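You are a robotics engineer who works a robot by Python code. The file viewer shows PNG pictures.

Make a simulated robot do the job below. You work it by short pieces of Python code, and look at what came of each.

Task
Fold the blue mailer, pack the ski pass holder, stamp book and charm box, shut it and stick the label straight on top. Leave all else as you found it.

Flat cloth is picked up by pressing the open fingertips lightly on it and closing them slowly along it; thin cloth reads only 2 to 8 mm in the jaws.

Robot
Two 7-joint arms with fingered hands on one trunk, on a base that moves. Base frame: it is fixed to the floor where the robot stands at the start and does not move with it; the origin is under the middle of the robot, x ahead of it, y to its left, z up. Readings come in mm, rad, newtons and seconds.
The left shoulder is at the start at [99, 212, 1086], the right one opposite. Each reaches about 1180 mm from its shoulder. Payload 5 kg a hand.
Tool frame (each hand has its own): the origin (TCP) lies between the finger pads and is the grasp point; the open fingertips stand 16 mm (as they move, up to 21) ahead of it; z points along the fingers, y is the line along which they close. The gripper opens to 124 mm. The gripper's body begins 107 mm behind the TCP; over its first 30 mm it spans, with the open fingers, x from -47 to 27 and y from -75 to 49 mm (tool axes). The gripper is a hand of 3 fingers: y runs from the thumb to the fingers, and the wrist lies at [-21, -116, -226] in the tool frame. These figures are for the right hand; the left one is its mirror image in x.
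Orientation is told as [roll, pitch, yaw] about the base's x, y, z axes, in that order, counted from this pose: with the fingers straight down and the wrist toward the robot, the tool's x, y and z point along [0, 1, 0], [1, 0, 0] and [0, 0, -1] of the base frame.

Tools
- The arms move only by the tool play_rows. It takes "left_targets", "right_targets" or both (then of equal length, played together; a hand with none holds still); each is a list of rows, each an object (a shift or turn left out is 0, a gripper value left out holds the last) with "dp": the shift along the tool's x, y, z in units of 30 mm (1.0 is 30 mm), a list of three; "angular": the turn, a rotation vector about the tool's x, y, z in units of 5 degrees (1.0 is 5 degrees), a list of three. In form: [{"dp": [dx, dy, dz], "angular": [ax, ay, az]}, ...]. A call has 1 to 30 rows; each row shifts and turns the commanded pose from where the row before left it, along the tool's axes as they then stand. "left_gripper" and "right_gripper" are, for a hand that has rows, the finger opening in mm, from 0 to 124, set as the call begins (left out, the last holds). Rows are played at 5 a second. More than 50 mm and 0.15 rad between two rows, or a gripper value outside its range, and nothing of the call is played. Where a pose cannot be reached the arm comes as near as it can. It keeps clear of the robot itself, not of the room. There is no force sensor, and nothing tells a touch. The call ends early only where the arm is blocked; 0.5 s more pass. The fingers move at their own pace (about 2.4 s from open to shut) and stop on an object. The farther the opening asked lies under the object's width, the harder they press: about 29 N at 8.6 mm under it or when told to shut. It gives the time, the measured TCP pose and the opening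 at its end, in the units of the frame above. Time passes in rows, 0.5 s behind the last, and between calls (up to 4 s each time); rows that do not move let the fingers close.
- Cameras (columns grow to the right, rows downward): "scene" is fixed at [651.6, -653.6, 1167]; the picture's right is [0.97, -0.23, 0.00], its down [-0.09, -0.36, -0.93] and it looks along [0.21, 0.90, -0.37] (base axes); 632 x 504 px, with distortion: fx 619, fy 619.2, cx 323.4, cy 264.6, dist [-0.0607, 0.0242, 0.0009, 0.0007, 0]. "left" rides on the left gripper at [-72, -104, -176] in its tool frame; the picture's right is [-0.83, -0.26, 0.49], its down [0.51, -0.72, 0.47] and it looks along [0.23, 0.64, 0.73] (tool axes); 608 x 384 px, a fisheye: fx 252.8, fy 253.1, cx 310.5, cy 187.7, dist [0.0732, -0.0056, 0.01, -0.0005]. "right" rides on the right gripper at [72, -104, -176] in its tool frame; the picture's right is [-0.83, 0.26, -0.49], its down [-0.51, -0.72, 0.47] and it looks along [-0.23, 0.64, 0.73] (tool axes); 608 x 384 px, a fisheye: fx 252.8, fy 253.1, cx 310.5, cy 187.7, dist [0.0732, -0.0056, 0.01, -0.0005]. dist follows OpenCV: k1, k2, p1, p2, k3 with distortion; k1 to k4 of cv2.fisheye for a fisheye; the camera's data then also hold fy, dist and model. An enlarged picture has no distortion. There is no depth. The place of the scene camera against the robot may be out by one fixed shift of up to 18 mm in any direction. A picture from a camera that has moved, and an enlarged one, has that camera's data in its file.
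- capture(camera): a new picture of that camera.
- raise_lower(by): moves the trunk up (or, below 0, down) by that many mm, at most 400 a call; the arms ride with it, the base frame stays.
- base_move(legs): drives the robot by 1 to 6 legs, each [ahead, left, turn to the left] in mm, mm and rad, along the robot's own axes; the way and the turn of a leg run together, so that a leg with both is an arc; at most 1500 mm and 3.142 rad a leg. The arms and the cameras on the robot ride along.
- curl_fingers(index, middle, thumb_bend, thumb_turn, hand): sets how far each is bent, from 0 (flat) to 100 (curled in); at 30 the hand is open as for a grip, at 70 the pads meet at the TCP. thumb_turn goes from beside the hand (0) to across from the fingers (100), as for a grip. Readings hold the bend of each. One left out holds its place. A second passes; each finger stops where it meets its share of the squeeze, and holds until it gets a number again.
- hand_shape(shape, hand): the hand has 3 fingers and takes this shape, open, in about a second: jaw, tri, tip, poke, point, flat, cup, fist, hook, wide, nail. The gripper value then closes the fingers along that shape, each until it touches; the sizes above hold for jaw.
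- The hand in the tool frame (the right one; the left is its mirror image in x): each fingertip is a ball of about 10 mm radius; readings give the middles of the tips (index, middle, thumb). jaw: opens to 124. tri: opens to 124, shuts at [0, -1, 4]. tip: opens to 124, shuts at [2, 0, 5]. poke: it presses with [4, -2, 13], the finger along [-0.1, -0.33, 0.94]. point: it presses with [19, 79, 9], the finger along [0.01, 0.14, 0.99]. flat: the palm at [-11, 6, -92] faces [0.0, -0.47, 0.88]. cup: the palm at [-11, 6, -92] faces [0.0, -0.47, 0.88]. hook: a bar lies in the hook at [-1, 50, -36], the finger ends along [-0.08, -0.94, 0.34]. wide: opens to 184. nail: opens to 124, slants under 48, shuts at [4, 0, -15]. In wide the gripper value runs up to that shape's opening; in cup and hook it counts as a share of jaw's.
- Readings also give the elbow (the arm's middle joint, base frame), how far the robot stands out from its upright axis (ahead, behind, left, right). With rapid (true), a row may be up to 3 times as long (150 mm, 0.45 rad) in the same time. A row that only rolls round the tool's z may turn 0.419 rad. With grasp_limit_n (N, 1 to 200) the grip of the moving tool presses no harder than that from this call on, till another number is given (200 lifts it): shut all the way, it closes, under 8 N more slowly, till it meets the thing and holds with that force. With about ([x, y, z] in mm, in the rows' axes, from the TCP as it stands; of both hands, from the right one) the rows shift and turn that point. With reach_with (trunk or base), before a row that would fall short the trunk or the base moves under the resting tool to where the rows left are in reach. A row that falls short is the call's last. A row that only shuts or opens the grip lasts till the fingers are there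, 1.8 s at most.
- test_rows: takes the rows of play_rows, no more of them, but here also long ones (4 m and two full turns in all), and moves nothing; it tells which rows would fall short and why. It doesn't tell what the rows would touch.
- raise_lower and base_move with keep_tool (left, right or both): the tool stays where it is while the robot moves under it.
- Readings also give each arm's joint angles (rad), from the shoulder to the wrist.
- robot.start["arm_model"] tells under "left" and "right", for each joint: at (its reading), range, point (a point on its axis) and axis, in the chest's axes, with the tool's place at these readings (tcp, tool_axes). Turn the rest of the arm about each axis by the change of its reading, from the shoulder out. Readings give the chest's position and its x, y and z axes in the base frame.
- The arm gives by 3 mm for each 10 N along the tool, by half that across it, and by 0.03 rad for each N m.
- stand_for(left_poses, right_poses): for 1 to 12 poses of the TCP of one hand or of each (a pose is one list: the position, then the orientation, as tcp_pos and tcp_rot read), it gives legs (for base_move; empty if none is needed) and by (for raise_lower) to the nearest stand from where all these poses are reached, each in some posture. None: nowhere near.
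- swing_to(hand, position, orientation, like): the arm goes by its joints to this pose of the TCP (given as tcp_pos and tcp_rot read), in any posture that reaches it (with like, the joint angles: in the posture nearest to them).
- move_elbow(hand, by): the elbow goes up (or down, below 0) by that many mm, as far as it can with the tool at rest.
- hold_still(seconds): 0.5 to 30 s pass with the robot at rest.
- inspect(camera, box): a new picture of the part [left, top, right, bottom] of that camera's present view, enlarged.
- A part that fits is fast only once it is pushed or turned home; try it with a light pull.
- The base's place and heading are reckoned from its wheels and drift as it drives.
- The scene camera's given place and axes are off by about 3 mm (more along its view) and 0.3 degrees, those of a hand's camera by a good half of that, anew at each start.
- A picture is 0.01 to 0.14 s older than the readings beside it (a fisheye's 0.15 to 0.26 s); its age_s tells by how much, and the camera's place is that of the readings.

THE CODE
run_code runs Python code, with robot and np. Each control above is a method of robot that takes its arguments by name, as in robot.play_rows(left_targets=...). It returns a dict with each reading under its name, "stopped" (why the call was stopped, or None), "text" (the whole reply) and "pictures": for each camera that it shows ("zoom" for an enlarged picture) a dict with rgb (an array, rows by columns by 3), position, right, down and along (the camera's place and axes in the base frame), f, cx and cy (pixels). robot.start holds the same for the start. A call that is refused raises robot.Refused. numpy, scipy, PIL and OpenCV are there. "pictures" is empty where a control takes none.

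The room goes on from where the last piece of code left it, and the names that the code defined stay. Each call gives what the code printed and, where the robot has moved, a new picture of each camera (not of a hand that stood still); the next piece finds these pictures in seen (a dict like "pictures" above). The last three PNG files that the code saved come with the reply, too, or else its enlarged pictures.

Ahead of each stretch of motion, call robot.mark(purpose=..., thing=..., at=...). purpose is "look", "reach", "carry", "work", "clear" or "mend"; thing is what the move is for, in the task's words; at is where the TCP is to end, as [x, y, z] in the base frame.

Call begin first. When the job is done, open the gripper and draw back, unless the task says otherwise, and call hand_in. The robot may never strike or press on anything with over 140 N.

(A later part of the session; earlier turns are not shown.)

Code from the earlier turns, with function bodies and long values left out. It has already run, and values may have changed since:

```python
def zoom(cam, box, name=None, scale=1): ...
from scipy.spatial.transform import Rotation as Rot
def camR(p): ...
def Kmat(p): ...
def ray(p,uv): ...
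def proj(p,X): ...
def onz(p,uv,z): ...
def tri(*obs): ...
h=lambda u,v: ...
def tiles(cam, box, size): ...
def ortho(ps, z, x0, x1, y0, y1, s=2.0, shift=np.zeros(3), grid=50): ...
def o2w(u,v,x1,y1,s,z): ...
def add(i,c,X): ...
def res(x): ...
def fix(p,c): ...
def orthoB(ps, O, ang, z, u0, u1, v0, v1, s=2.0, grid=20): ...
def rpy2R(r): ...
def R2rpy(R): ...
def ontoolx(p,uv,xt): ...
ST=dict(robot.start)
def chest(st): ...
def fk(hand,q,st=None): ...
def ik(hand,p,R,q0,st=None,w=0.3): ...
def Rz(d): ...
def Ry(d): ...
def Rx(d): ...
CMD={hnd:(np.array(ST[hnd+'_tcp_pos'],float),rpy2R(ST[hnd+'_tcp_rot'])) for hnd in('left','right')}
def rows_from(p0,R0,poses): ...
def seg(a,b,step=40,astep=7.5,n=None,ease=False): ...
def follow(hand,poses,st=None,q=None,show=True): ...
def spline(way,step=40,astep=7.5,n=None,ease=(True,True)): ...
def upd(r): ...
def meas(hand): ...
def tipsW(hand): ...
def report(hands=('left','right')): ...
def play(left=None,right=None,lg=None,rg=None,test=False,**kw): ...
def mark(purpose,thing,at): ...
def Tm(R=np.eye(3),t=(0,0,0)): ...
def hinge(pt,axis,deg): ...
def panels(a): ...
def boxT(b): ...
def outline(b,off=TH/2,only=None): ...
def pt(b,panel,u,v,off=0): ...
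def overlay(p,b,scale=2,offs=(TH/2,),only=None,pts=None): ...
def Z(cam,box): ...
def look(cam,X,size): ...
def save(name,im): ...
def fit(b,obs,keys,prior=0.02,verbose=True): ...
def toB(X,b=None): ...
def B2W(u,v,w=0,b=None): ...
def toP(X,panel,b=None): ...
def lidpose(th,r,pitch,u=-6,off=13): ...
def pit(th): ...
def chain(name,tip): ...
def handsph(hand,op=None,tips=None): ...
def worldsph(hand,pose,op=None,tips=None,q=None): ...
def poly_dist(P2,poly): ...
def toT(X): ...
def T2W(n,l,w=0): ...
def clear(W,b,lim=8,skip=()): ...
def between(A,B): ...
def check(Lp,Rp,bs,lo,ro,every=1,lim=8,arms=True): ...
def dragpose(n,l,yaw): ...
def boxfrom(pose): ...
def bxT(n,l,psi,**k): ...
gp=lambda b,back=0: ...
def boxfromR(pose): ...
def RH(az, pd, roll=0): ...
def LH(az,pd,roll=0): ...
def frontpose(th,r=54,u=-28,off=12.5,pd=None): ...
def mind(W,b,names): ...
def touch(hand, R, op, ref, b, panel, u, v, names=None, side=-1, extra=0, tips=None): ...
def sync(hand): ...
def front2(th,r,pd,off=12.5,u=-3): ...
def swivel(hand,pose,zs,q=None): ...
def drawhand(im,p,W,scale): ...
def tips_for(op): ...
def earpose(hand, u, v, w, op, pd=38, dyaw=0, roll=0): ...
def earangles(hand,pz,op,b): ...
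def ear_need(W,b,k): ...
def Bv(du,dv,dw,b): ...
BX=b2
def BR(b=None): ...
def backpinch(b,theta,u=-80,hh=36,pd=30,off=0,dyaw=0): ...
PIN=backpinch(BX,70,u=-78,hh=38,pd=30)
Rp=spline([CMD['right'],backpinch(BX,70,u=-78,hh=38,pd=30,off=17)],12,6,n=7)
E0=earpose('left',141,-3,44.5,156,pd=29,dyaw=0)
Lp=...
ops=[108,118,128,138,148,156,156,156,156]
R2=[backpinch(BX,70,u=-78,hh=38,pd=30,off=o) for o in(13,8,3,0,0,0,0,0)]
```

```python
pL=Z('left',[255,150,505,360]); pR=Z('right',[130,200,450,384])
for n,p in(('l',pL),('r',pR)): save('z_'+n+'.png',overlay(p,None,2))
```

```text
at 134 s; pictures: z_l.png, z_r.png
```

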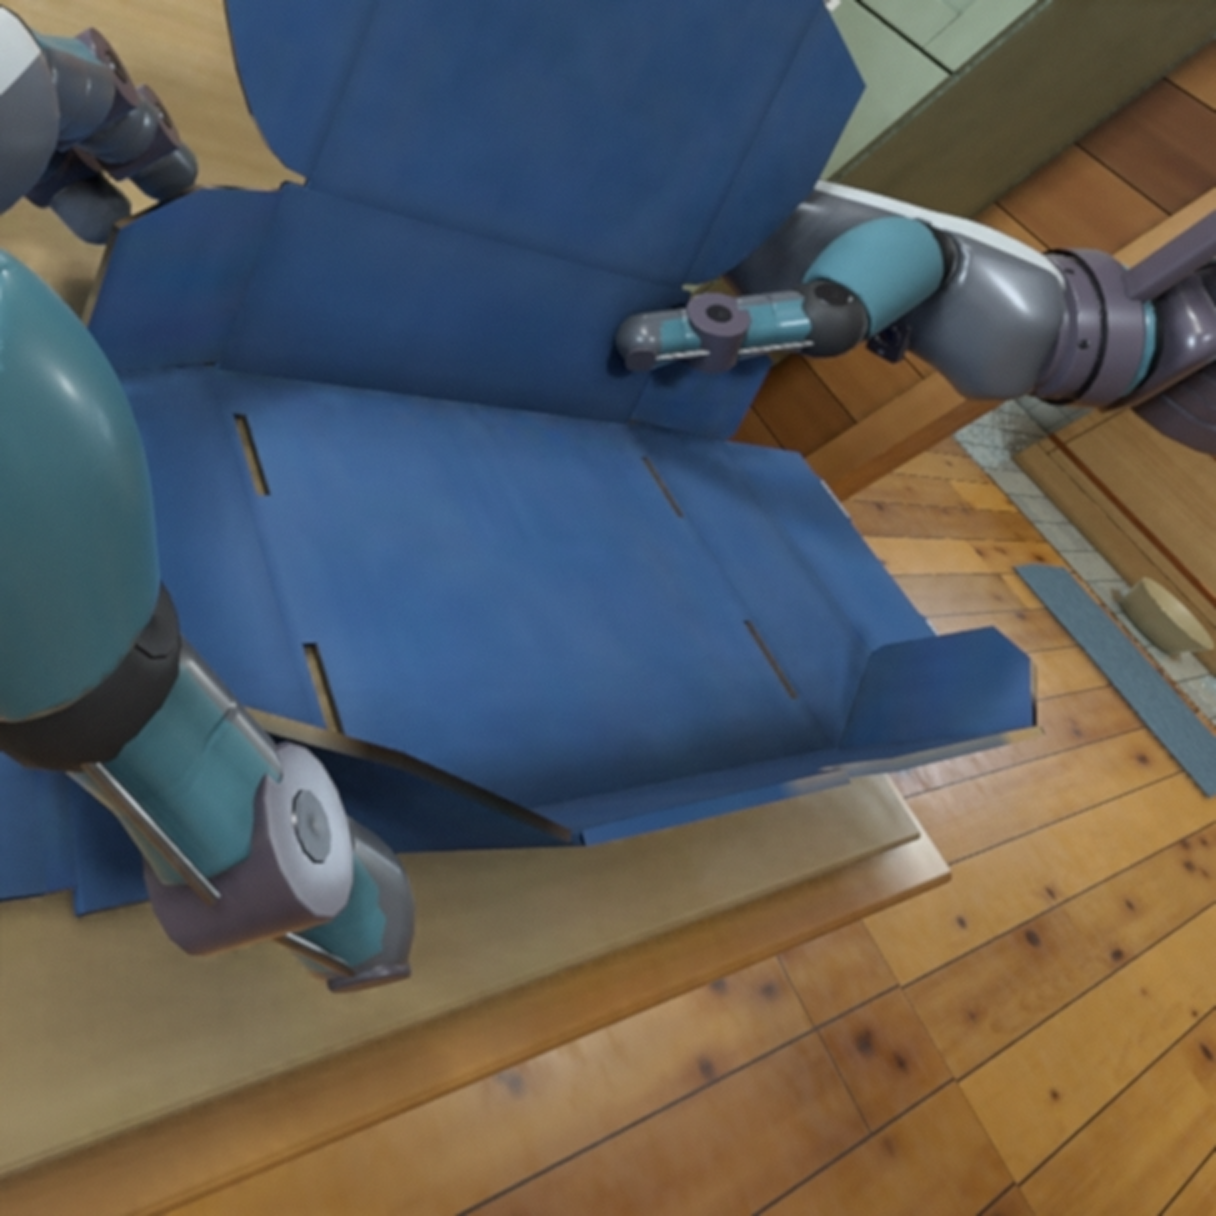

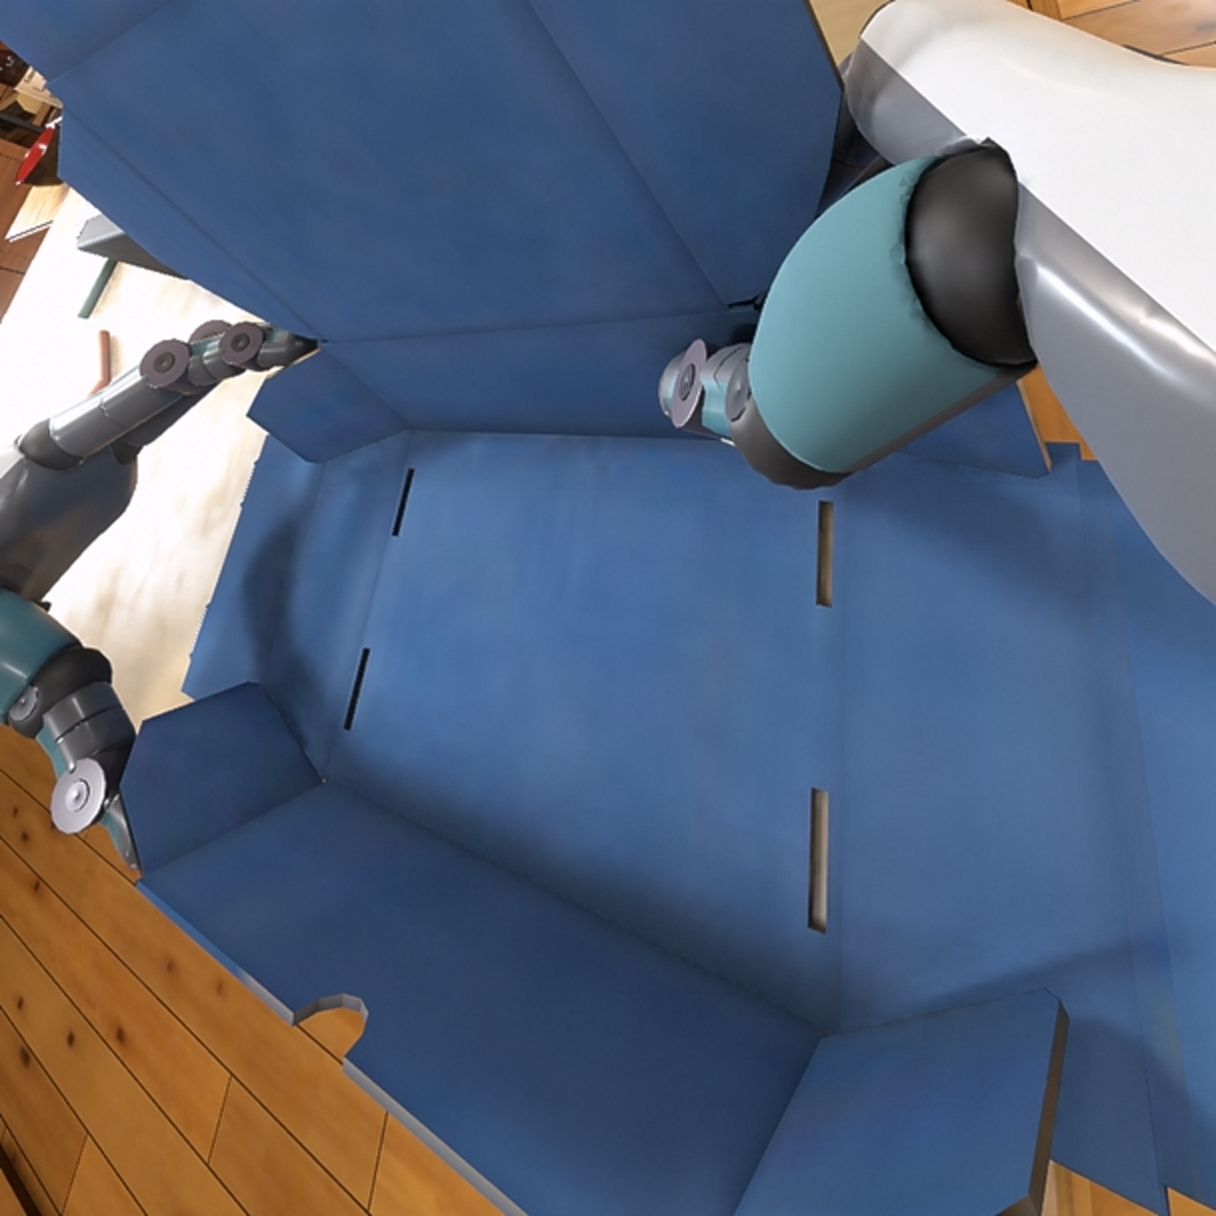

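```python
obs=[(pL,'base',101.6,-49,1,(240,414)),(pL,'base',101.6,-21,1,(264,495)),(pL,'base',101.6,21,1,(310,643)),(pL,'base',-101.6,-49,1,(645,457)),(pL,'base',-101.6,-21,1,(681,516)),(pL,'base',-101.6,21,1,(747,620)),(pL,'base',-101.6,49,1,(795,698)),
(pL,'oL',171.5,67.7,1,(76,912)),(pL,'iR',-239,-61,1,(800,452)),(pL,'front',105,129,0,(581,836)),(pL,'feL',142,124.8,0,(402,762)),(pL,'feR',-167.3,111.7,1,(992,627)),(pL,'beL',167.3,-111.7,1,(120,230)),(pL,'beL',142,-124.8,1,(202,189)),(pL,'back',105,-129,1,(283,184)),(pL,'wR',-151,-233.5,1,(864,86)),
(pR,'base',101.6,-49,1,(412,469)),(pR,'base',101.6,-21,1,(396,535)),(pR,'base',101.6,21,1,(367,649)),(pR,'base',101.6,49,1,(347,729)),(pR,'base',-101.6,-49,1,(826,501)),(pR,'base',-101.6,-21,1,(824,605)),(pR,'base',-101.6,21,1,(820,789)),(pR,'base',-101.6,49,1,(817,931)),
(pR,'front',105,129,1,(140,881)),(pR,'front',-11,129,1,(345,1057)),(pR,'feL',167.3,111.7,1,(145,720)),(pR,'beL',167.3,-111.7,1,(247,413)),(pR,'feR',-167.3,73.7,1,(1059,997)),(pR,'feR',-167.3,111.7,1,(1029,1204)),(pR,'beR',-167.3,-73.7,1,(1048,471)),(pR,'lid',97.5,-258,1,(48,84)),(pR,'back',105,-129,1,(318,343))]
b3=fit(BX,obs,['x','y','z','rx','ry','yaw','front','back','lid','feL','feR','beL','beR'])
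b3=fit(BX,obs,['x','y','yaw','front','back','lid','feL','feR','beL','beR'])
BX=b3; YW=BX['yaw']
for hd in('left','right'):
    print(hd,np.round(toB(tipsW(hd)),1).tolist(),clear(worldsph(hd,meas(hd),tips=ST[hd+'_fingertips']),BX,6))
```

```text
{'x': 669.0, 'y': -22.2, 'z': 790.7, 'rx': -0.6, 'ry': 0.1, 'yaw': 101.9, 'front': 75.9, 'back': 63.5, 'lid': -0.1, 'feL': 24.8, 'feR': 29.2, 'beL': 21.6, 'beR': 6.8} res [1.5 1.2 1.8 1.4 0.7 1.5 1.4 1.6 2.  1.5 1.6 2.2 2.3 1.8 1.  1.6 1.  1.6 1.  1.4 2.  2.3 1.8 1.6 0.3 1.2 0.8 1.7 1.4 0.7 1.6 1.7 2.5]
{'x': 669.1, 'y': -22.2, 'yaw': 101.9, 'front': 75.5, 'back': 64.2, 'lid': -0.1, 'feL': 24.2, 'feR': 29.2, 'beL': 21.5, 'beR': 6.9} res [1.6 1.5 2.  1.5 0.8 1.5 1.3 2.2 2.4 1.4 1.7 2.9 2.3 1.9 1.  1.2 0.8 1.5 0.5 1.2 1.9 2.2 1.8 1.7 1.1 1.3 1.9 1.5 1.6 0.9 1.7 1.7 2.5]
left [[142.0, -94.9, 50.4], [153.3, -95.6, 27.9], [142.9, 81.1, 41.9]] {'feL:thumb': -4, 'beL:index': 5}
right [[-75.0, -92.8, 40.7], [-85.1, -86.2, 24.6], [-80.3, -75.7, 40.9]] {'back:index': -6, 'back:middle': -4, 'back:thumb': -3, 'lid:index': 4}
at 134 s; pictures: none, as the robot has not moved
```

```python
tL=[[-8.3,41,5],[16,41,5],[0,-43,4]]
for du in(0,-20,-35,-45,-50,-55):
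    pl=(CMD['left'][0]+Bv(du,0,0,BX),CMD['left'][1]); WL=worldsph('left',pl,tips=tL)
    print(du,np.round(toB(WL[[9,19,29],:3])).tolist(),[ear_need(WL,dict(BX,front=f),'feL') for f in(70,76,90)],ear_need(WL,BX,'beL'),clear(WL,BX,5,skip=('feL','beL')))
```

```text
0 [[130.0, -49.0, 44.0], [142.0, -49.0, 23.0], [133.0, 35.0, 37.0]] [(70, 'thumb', [154.0, 90.0]), (69, 'thumb', [152.0, 95.0]), (65, 'thumb', [145.0, 103.0])] (71, 'index', [146.0, -98.0]) {}
-20 [[110.0, -49.0, 44.0], [122.0, -49.0, 23.0], [113.0, 35.0, 37.0]] [(96, 'thumb', [146.0, 90.0]), (96, 'thumb', [143.0, 95.0]), (98, 'thumb', [134.0, 103.0])] (103, 'index', [138.0, -98.0]) {}
-35 [[95.0, -49.0, 44.0], [107.0, -49.0, 23.0], [98.0, 35.0, 37.0]] [(117, 'thumb', [145.0, 90.0]), (119, 'thumb', [142.0, 95.0]), (126, 'thumb', [134.0, 103.0])] (126, 'index', [139.0, -98.0]) {}
-45 [[85.0, -49.0, 44.0], [97.0, -49.0, 23.0], [88.0, 35.0, 37.0]] [(128, 'thumb', [148.0, 90.0]), (131, 'thumb', [145.0, 95.0]), (140, 'thumb', [138.0, 103.0])] (138, 'index', [143.0, -98.0]) {'back:middle': 4}
-50 [[80.0, -49.0, 44.0], [92.0, -49.0, 23.0], [83.0, 35.0, 37.0]] [(133, 'thumb', [150.0, 90.0]), (136, 'thumb', [148.0, 95.0]), (145, 'thumb', [141.0, 103.0])] (145, 'middle', [114.0, -92.0]) {'back:middle': 3}
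-55 [[75.0, -49.0, 44.0], [87.0, -49.0, 23.0], [78.0, 35.0, 37.0]] [(138, 'thumb', [153.0, 90.0]), (140, 'thumb', [150.0, 95.0]), (149, 'thumb', [144.0, 103.0])] (151, 'middle', [117.0, -92.0]) {'back:middle': 3}
at 134 s; pictures: none, as the robot has not moved
```

```python
mark('work','blue mailer left ears',CMD['left'][0]+Bv(-38,0,0,BX))
upd(robot.curl_fingers(index=50,middle=49,thumb_bend=51,hand='left'))
print('L',np.round(toB(tipsW('left')),1).tolist(),ST['left_bend'])
p=fix(robot.capture(camera='right')['pictures']['right'],'right')
save('cur_right.png',overlay(p,dict(BX,feL=69,beL=71),2))
```

```text
L [[131.2, -58.0, 45.1], [142.7, -52.4, 22.9], [142.2, 40.1, 26.1]] [44.0, 48.0, 41.0, 100.0]
at 136 s; pictures: scene, left, cur_right.png
```

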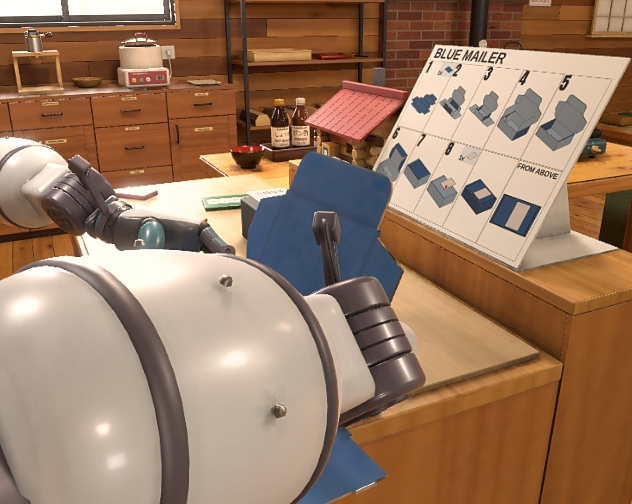

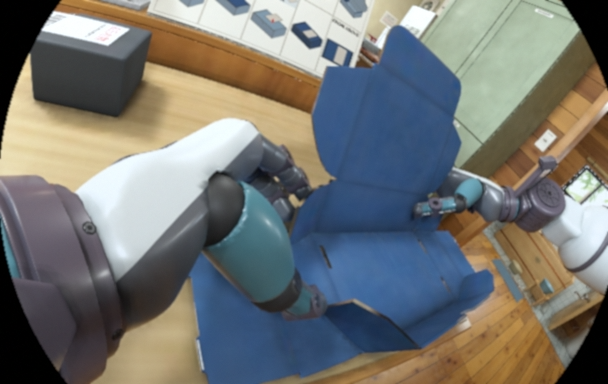

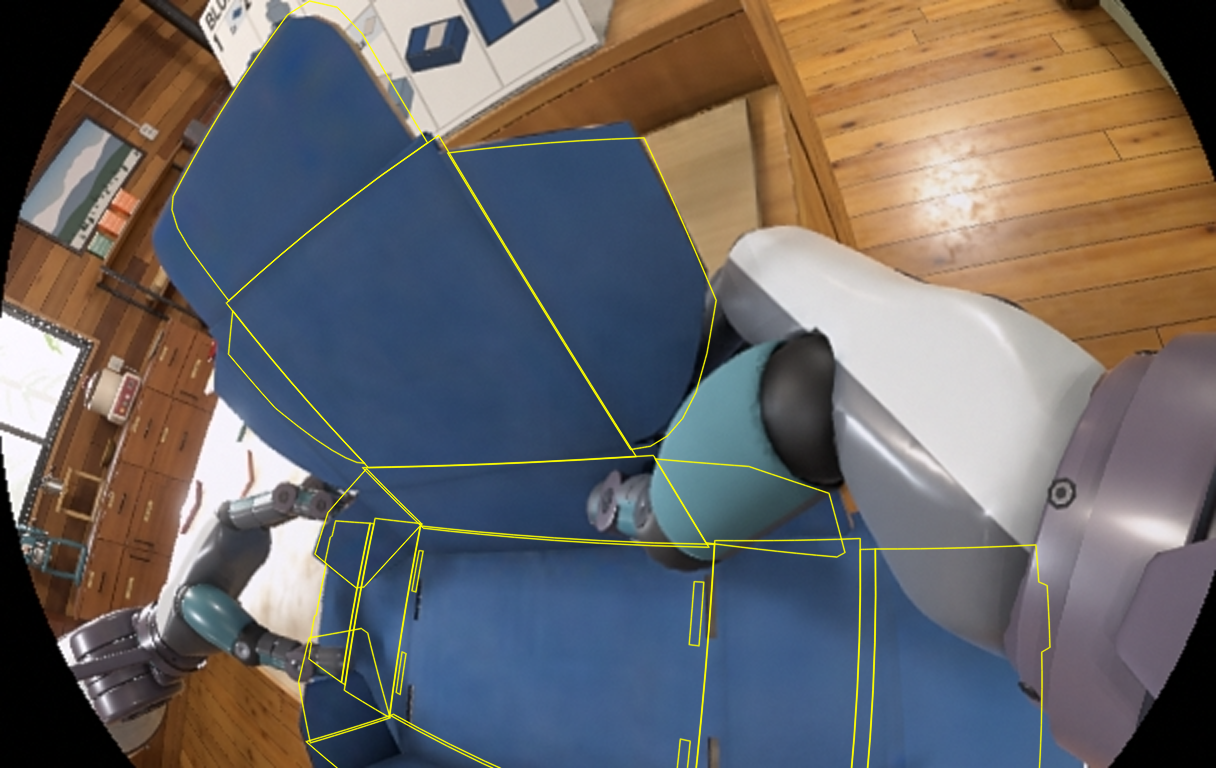

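```python
upd(robot.hold_still(seconds=0.5)); report()
pL=Z('left',[240,160,505,384]); pR=Z('right',[110,210,430,384])
for n,p in(('l',pL),('r',pR)): save('z_'+n+'.png',overlay(p,None,2))
```

```text
left tcp [648.3 115.1 828.7] err [ 0.2  1.2 -0.1] roterr [-0.1 -0.   0.2] open 59.8 fingers bend [55.0, 49.0, 50.0, 100.0] 
   tips [[-8.5, 34.6, 4.4], [16.5, 42.8, 5.1], [5.3, -39.1, 2.7]] elbow [174.4, 602.1, 948.4] q [0.775, 1.005, -0.728, 2.129, 0.407, -0.429, 1.785]
right tcp [771.  -84.5 828.5] err [ 0.1 -1.3  0.9] roterr [-0.2 -0.5  0.3] open 0.0 wide bend [71.0, 71.0, 68.0, 100.0] 
   tips [[6.8, 4.5, 4.1], [-13.3, 3.6, 4.2], [-0.6, -11.7, 2.5]] elbow [397.1, -549.8, 1085.8] q [1.714, 0.85, -1.567, 1.52, 2.189, -0.583, 0.456]
t 136.2 stopped None chest [60.0, -0.5, 1221.5]
at 136 s; pictures: scene, left, z_l.png, z_r.png
```

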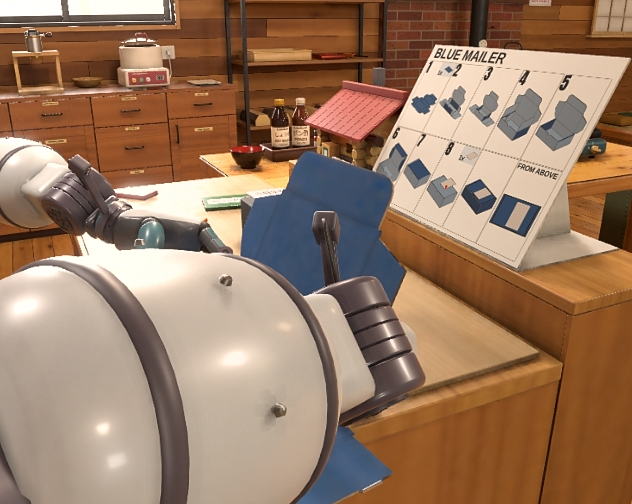

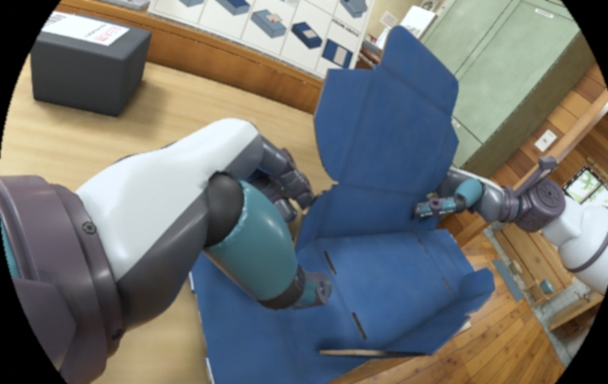

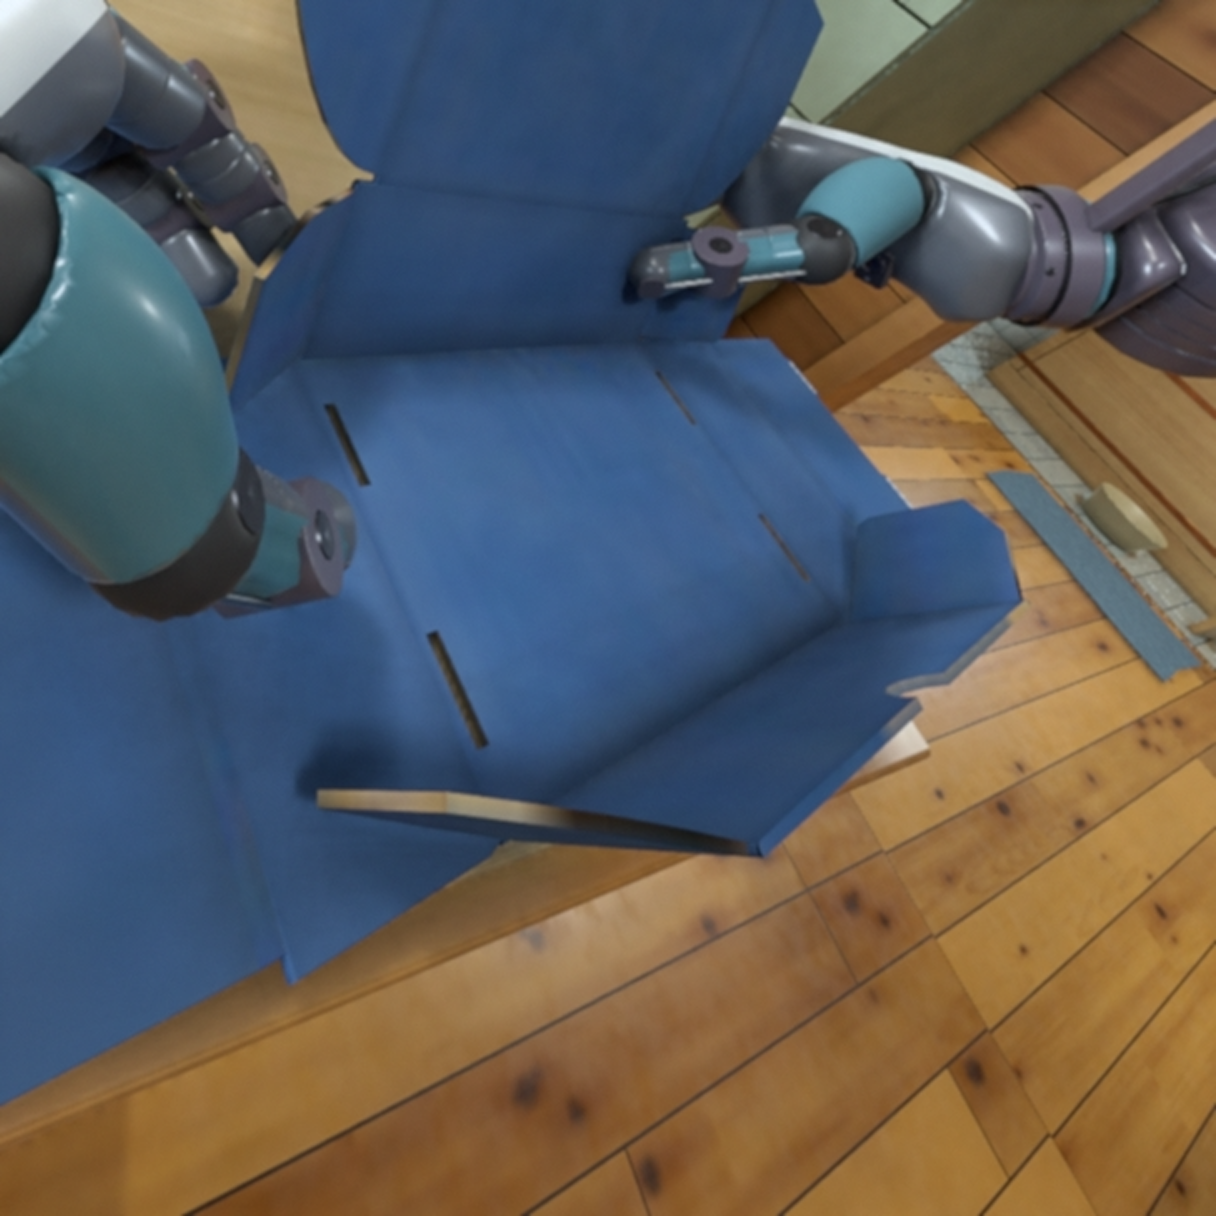

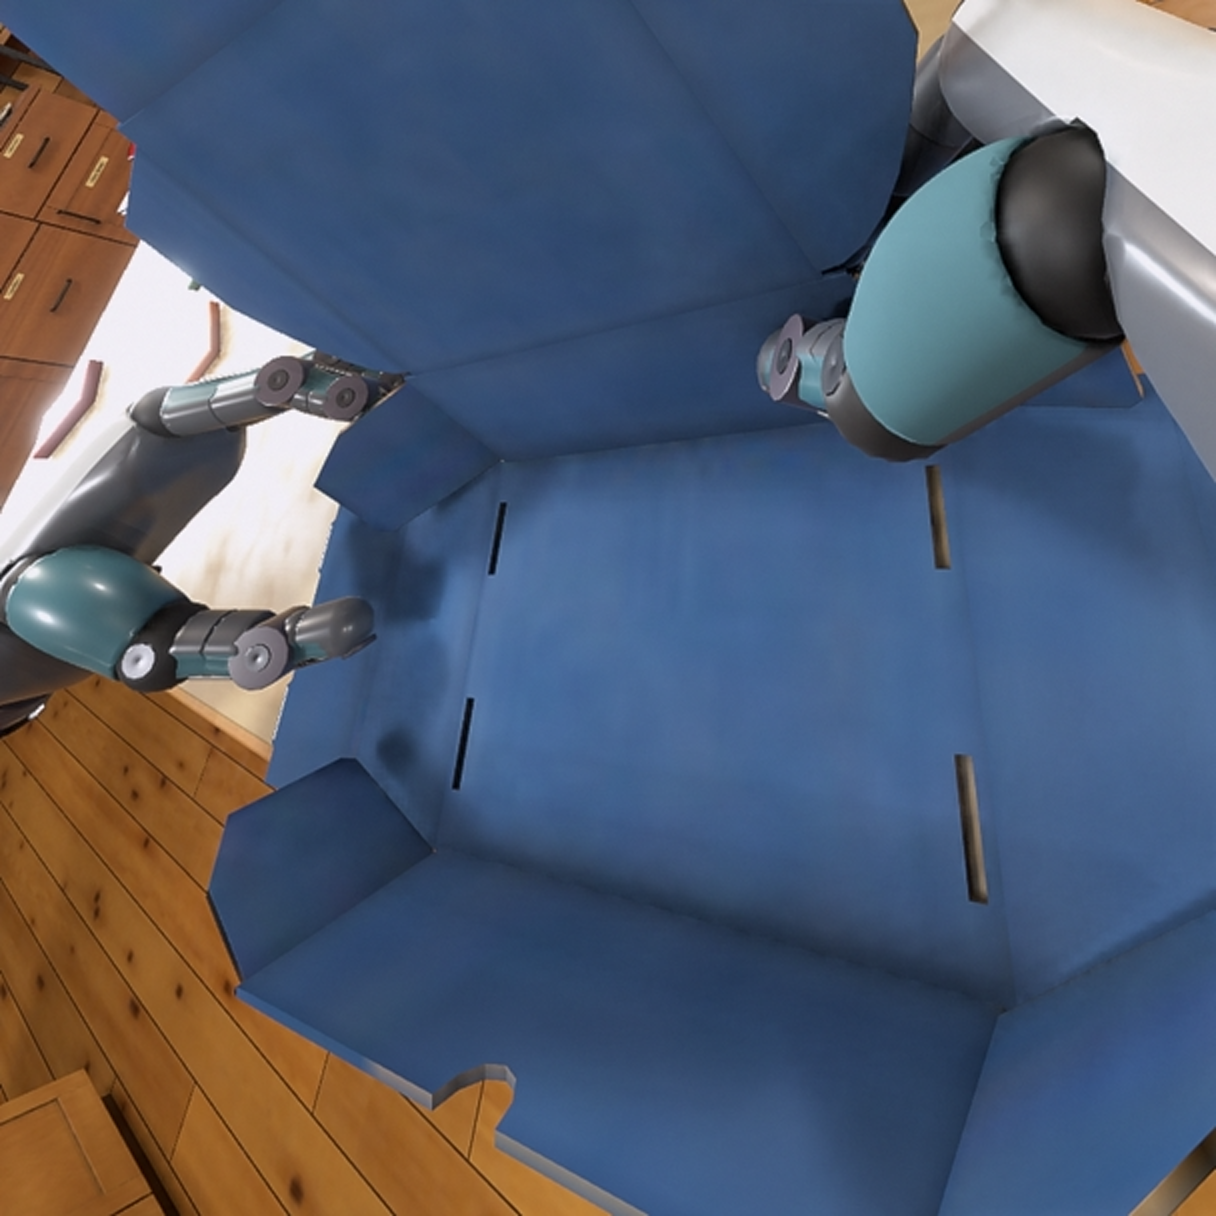

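```python
obs=[(pL,'base',101.6,-49,1,(330,404)),(pL,'base',101.6,-21,1,(364,485)),(pL,'base',101.6,21,1,(433,632)),(pL,'base',101.6,49,1,(482,745)),(pL,'base',-101.6,-49,1,(658,372)),(pL,'base',-101.6,-21,1,(693,424)),(pL,'base',-101.6,21,1,(761,514)),(pL,'base',-101.6,49,1,(807,580)),
(pL,'oL',171.5,67.7,1,(294,982)),(pL,'iR',-239,-61,1,(771,339)),(pL,'front',105,129,0,(760,850)),(pL,'feL',142,124.8,0,(445,802)),(pL,'feL',167.3,111.7,0,(318,800)),(pL,'feR',-167.3,111.7,1,(963,500)),(pL,'beL',167.3,-111.7,1,(263,279)),(pL,'back',105,-129,1,(356,181)),(pL,'wR',-151,-233.5,1,(821,24)),
(pR,'base',101.6,-49,1,(503,503)),(pR,'base',101.6,-21,1,(492,574)),(pR,'base',101.6,21,1,(470,698)),(pR,'base',101.6,49,1,(456,789)),(pR,'base',-101.6,-49,1,(932,465)),(pR,'base',-101.6,-21,1,(943,568)),(pR,'base',-101.6,21,1,(963,755)),(pR,'base',-101.6,49,1,(980,902)),
(pR,'front',105,129,1,(238,986)),(pR,'front',-11,129,1,(497,1132)),(pR,'feL',167.3,111.7,1,(229,817)),(pR,'beL',167.3,-111.7,1,(315,485)),(pR,'beR',-167.3,-73.7,1,(1139,400)),(pR,'lid',97.5,-258,1,(117,127)),(pR,'back',105,-129,1,(405,376))]
b3=fit(BX,obs,['x','y','z','rx','ry','yaw','front','back','lid','feL','feR','beL','beR'])
b3=fit(BX,obs,['x','y','yaw','front','back','lid','feL','feR','beL','beR'])
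BX=b3; YW=BX['yaw']
for hd in('left','right'):
    print(hd,np.round(toB(tipsW(hd)),1).tolist(),clear(worldsph(hd,meas(hd),tips=ST[hd+'_fingertips']),BX,6))
print('table',[np.round(toT(B2W(u,v,0)))[0,:2].tolist() for u,v in((0,0),(108,66),(-108,66),(-108,-66),(239,61),(239,0),(-239,61))])
for op in(184,150,124,84,45,0):
    T=tips_for(op); print(op,np.round(chain('index',T[0,1:])).tolist(),np.round(chain('thumb',T[2,1:])).tolist())
```

```text
{'x': 659.7, 'y': -38.2, 'z': 791.0, 'rx': -0.6, 'ry': -0.3, 'yaw': 110.2, 'front': 76.2, 'back': 61.5, 'lid': 0.9, 'feL': 23.1, 'feR': 27.2, 'beL': 32.2, 'beR': 6.9} res [ 0.6  0.7  1.   0.4  1.2  0.7  1.   0.5  1.4  2.4  1.6 27.2 22.   0.4  1.7  0.4  1.1  0.7  1.   0.8  0.5  2.2  2.3  1.6  1.9  0.9  0.6  0.5  1.   0.5  2.7
  1.7]
{'x': 659.7, 'y': -38.3, 'yaw': 110.1, 'front': 75.7, 'back': 62.0, 'lid': 1.1, 'feL': 22.9, 'feR': 27.1, 'beL': 32.7, 'beR': 6.9} res [ 0.4  0.5  1.1  0.5  1.2  1.3  0.8  0.8  1.5  1.6  1.5 27.1 21.8  2.   0.8  1.1  1.4  1.2  1.1  0.9  0.3  2.3  2.4  2.1  2.5  0.8  1.4  0.6  0.   0.6  3.6
  2.2]
left [[135.7, -75.4, 44.2], [146.1, -84.9, 22.0], [153.0, -3.3, 33.0]] {'beL:index': -6}
right [[-75.5, -94.9, 40.8], [-84.6, -87.0, 24.7], [-78.4, -77.3, 40.9]] {'back:index': -6, 'back:middle': -5, 'back:thumb': -3, 'lid:index': 2}
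table [[82.0, -140.0], [4.0, -40.0], [30.0, -255.0], [161.0, -239.0], [-7.0, 90.0], [54.0, 98.0], [51.0, -384.0]]
184 [[38.0, -96.0], [85.0, -67.0], [100.0, -39.0], [101.0, -18.0]] [[-35.0, -120.0], [-50.0, -64.0], [-78.0, -33.0], [-102.0, -20.0]]
150 [[38.0, -96.0], [73.0, -53.0], [84.0, -24.0], [84.0, -3.0]] [[-35.0, -120.0], [-50.0, -64.0], [-69.0, -26.0], [-86.0, -4.0]]
124 [[38.0, -96.0], [64.0, -47.0], [72.0, -17.0], [71.0, 4.0]] [[-35.0, -120.0], [-51.0, -65.0], [-64.0, -24.0], [-72.0, 3.0]]
84 [[38.0, -96.0], [61.0, -46.0], [60.0, -15.0], [51.0, 4.0]] [[-35.0, -120.0], [-30.0, -63.0], [-40.0, -21.0], [-52.0, 3.0]]
45 [[38.0, -96.0], [51.0, -43.0], [45.0, -12.0], [32.0, 5.0]] [[-35.0, -120.0], [-49.0, -64.0], [-43.0, -22.0], [-33.0, 3.0]]
0 [[38.0, -96.0], [33.0, -41.0], [22.0, -12.0], [9.0, 5.0]] [[-35.0, -120.0], [-32.0, -62.0], [-21.0, -21.0], [-10.0, 4.0]]
at 136 s; pictures: none, as the robot has not moved
```

```python
def rot_about(pose,X,axis,deg):
    Q=Rot.from_rotvec(np.radians(deg)*np.asarray(axis,float)/np.linalg.norm(axis)).as_matrix()
    return (X+Q@(pose[0]-X),Q@pose[1])
Ub=BR()@np.array([1.,0,0]); Vb=BR()@np.array([0,1.,0]); Wb=np.array([0,0,1.])
CR=B2W(0,-66,-1.4)
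# closing the back wall = rotation about -U
Rp=[rot_about(CMD['right'],CR,-Ub,a) for a in(2,6,11,16,20,23)]
last=Rp[-1]
for k in(0.4,0.8,1):
    pz=rot_about(last,last[0],Vb,3*k); Rp.append((pz[0]-Wb*6*k,pz[1]))
print('twist sends +U to',np.round(Rot.from_rotvec(np.radians(3)*Vb).apply(Ub)@Wb,3))
Lp=spline([CMD['left'],earpose('left',168,-25,41,90,pd=29,dyaw=-3),earpose('left',177,-8,42,112,pd=29),earpose('left',172,3,43,130,pd=29),earpose('left',143,3,43,130,pd=29)],12,6,n=11)
ops=[66,76,86,96,106,116,126,130,130,130,130]
bs=[dict(BX,back=min(80,62+3.2*i)) for i in range(11)]
for i in range(11):
    WL=worldsph('left',Lp[i],ops[i]); WR=worldsph('right',Rp[min(i,8)],tips=ST['right_fingertips'])
    print(i,np.round(toB(WL[[9,19,29],:3])).tolist(),clear(WL,bs[i],6),'|',np.round(toB(WR[[9,19,29],:3])).tolist(),clear(WR,bs[i],4,skip=('back',)))
play(Lp,Rp,test=True)
```

```text
twist sends +U to -0.052
0 [[139.0, -81.0, 45.0], [150.0, -83.0, 23.0], [154.0, 3.0, 38.0]] {'beL:index': 0} | [[-74.0, -94.0, 41.0], [-83.0, -86.0, 25.0], [-77.0, -76.0, 41.0]] {'lid:index': 2}
1 [[148.0, -83.0, 45.0], [160.0, -85.0, 23.0], [163.0, 12.0, 38.0]] {} | [[-74.0, -91.0, 43.0], [-83.0, -85.0, 26.0], [-77.0, -73.0, 41.0]] {'lid:index': 1}
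2 [[157.0, -83.0, 46.0], [169.0, -84.0, 24.0], [170.0, 23.0, 39.0]] {} | [[-74.0, -87.0, 45.0], [-83.0, -82.0, 27.0], [-77.0, -70.0, 42.0]] {'lid:index': 0, 'beR:index': 3, 'wR:index': 2}
3 [[164.0, -80.0, 46.0], [176.0, -81.0, 24.0], [175.0, 35.0, 39.0]] {} | [[-74.0, -83.0, 46.0], [-83.0, -80.0, 29.0], [-77.0, -66.0, 42.0]] {'lid:index': -2, 'beR:index': 1, 'wR:index': 0}
4 [[170.0, -77.0, 47.0], [182.0, -78.0, 25.0], [178.0, 50.0, 40.0]] {'feL:thumb': 3} | [[-74.0, -80.0, 48.0], [-83.0, -78.0, 30.0], [-77.0, -63.0, 42.0]] {'lid:index': -3, 'beR:index': 1, 'wR:index': -1}
5 [[174.0, -73.0, 47.0], [186.0, -73.0, 25.0], [180.0, 63.0, 40.0]] {} | [[-74.0, -77.0, 48.0], [-83.0, -76.0, 30.0], [-77.0, -61.0, 42.0]] {'lid:index': -2, 'beR:index': 1, 'wR:index': -1}
6 [[169.0, -70.0, 47.0], [180.0, -71.0, 26.0], [175.0, 77.0, 41.0]] {} | [[-74.0, -77.0, 46.0], [-84.0, -76.0, 28.0], [-77.0, -61.0, 39.0]] {'lid:index': 1, 'beR:index': 3, 'wR:index': 3}
7 [[160.0, -69.0, 48.0], [172.0, -70.0, 26.0], [166.0, 82.0, 41.0]] {} | [[-74.0, -77.0, 43.0], [-84.0, -76.0, 26.0], [-77.0, -61.0, 37.0]] {'lid:index': 2, 'beR:index': 3, 'wR:index': 4}
8 [[151.0, -69.0, 48.0], [162.0, -70.0, 26.0], [156.0, 82.0, 41.0]] {} | [[-74.0, -77.0, 42.0], [-84.0, -76.0, 24.0], [-77.0, -61.0, 35.0]] {'lid:index': 3, 'beR:index': 4}
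9 [[144.0, -71.0, 48.0], [155.0, -71.0, 26.0], [149.0, 80.0, 41.0]] {'feL:thumb': 5, 'beL:index': 6} | [[-74.0, -77.0, 42.0], [-84.0, -76.0, 24.0], [-77.0, -61.0, 35.0]] {'lid:index': 3, 'beR:index': 4}
10 [[140.0, -72.0, 48.0], [152.0, -73.0, 26.0], [146.0, 79.0, 41.0]] {'feL:thumb': 2, 'beL:index': 5} | [[-74.0, -77.0, 42.0], [-84.0, -76.0, 24.0], [-77.0, -61.0, 35.0]] {'lid:index': 3, 'beR:index': 4}
every row is in reach
left fingertips at the last pose, as now bent (base frame): [[642.0, 103.0, 837.0], [646.0, 117.0, 815.0], [571.0, 85.0, 825.0]]
right fingertips at the last pose, as now bent (base frame): [[759.0, -81.0, 833.0], [761.0, -91.0, 814.0], [744.0, -89.0, 826.0]]
at 136 s; pictures: scene
```

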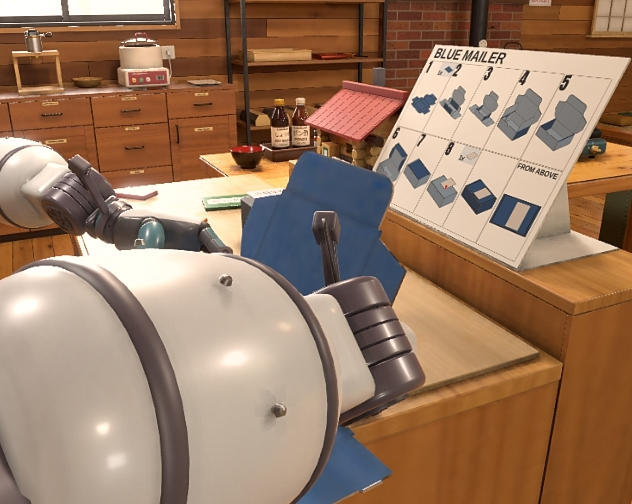

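```python
Rp=[rot_about(CMD['right'],CR,-Ub,a) for a in(2,6,10,14,17.5,20)]
last=Rp[-1]
for k in(0.4,0.8,1):
    pz=rot_about(last,last[0],Vb,3*k); Rp.append((pz[0]-Wb*6*k,pz[1]))
mark('mend','blue mailer left ears',Lp[-1][0])
r=play(Lp,Rp,lg=130); report()
print('L',np.round(toB(tipsW('left')),1).tolist(),'R',np.round(toB(tipsW('right')),1).tolist())
for c in ['left','right']:
    p=fix(robot.capture(camera=c)['pictures'][c],c)
    save('cur_'+c+'.png',overlay(p,dict(BX,back=81),2))
```

```text
left tcp [607.2  98.7 830.9] err [ 0.2  0.1 -0.3] roterr [-0.1  0.1 -0.1] open 129.4 wide bend [29.0, 29.0, 38.0, 97.0] 
   tips [[-7.9, 72.6, 3.4], [15.7, 74.2, 2.8], [-0.6, -75.8, 0.0]] elbow [126.8, 574.4, 902.2] q [0.567, 0.908, -0.576, 2.267, 0.164, -0.614, 1.908]
right tcp [757.6 -87.8 831.6] err [0.1 0.3 4.4] roterr [0.2 0.  0.2] open 0.0 wide bend [71.0, 71.0, 68.0, 100.0] 
   tips [[9.2, 5.2, 5.0], [-13.3, 3.6, 4.2], [1.2, -12.3, 2.7]] elbow [347.7, -571.2, 1036.9] q [1.491, 0.913, -1.344, 1.623, 2.236, -0.4, 0.075]
t 139.0 stopped None chest [58.9, 1.6, 1220.7]
L [[139.7, -70.4, 46.2], [151.6, -72.0, 25.8], [146.5, 78.0, 41.9]] R [[-71.9, -81.0, 47.3], [-83.7, -78.1, 28.2], [-75.8, -63.0, 41.4]]
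at 139 s; pictures: scene, right, left, cur_left.png, cur_right.png
```

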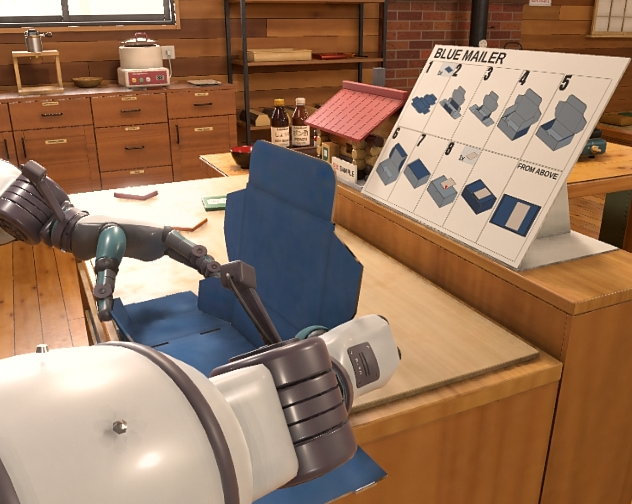

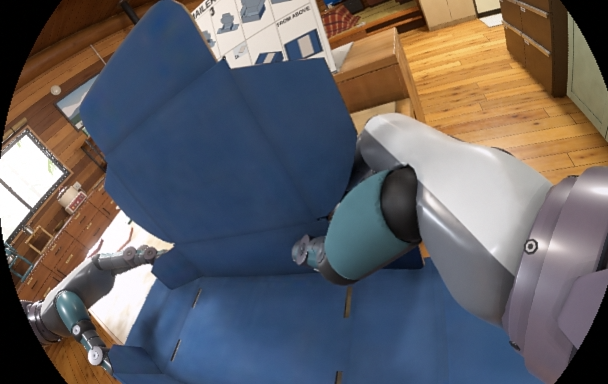

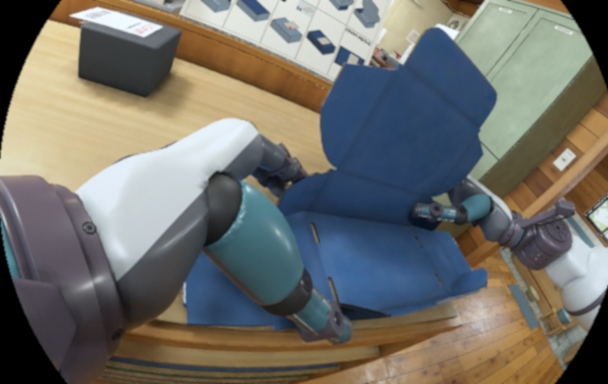

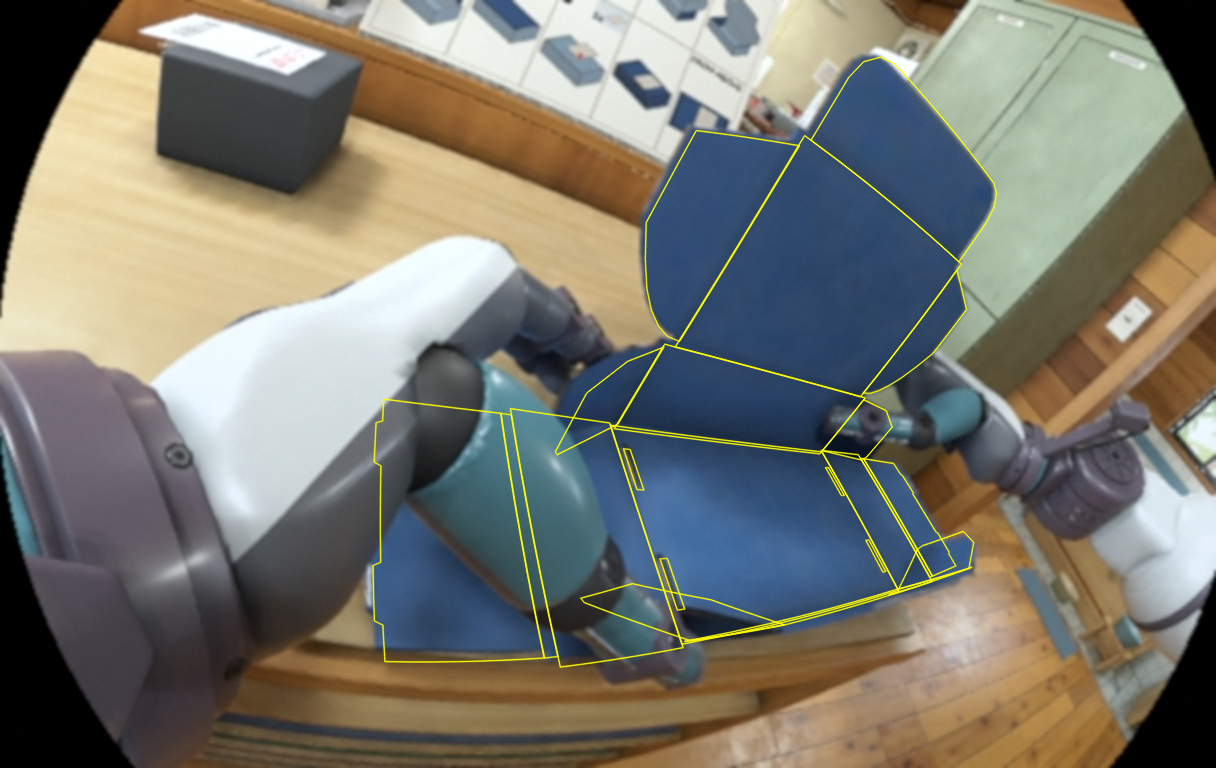

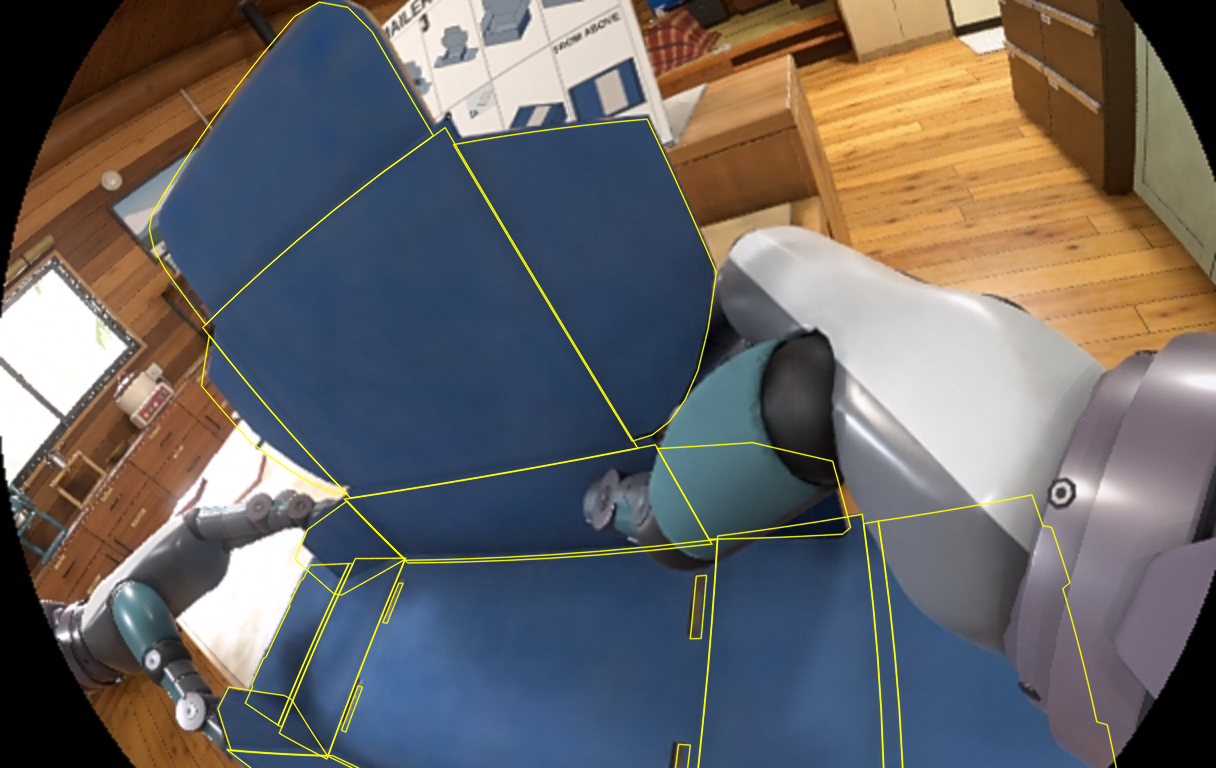

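```python
BX['back']=80.5
mark('work','blue mailer left ears',CMD['left'][0])
upd(robot.curl_fingers(index=51,middle=51,thumb_bend=53,hand='left'))
print('L',np.round(toB(tipsW('left')),1).tolist(),ST['left_bend'])
for c in ['left','right']:
    p=fix(robot.capture(camera=c)['pictures'][c],c)
    save('cur_'+c+'.png',overlay(p,dict(BX,feL=55,beL=57,front=85),2))
```

```text
L [[137.8, -33.6, 45.8], [150.7, -37.0, 24.9], [140.8, 45.2, 42.5]] [52.0, 51.0, 56.0, 98.0]
at 140 s; pictures: scene, left, cur_left.png, cur_right.png
```

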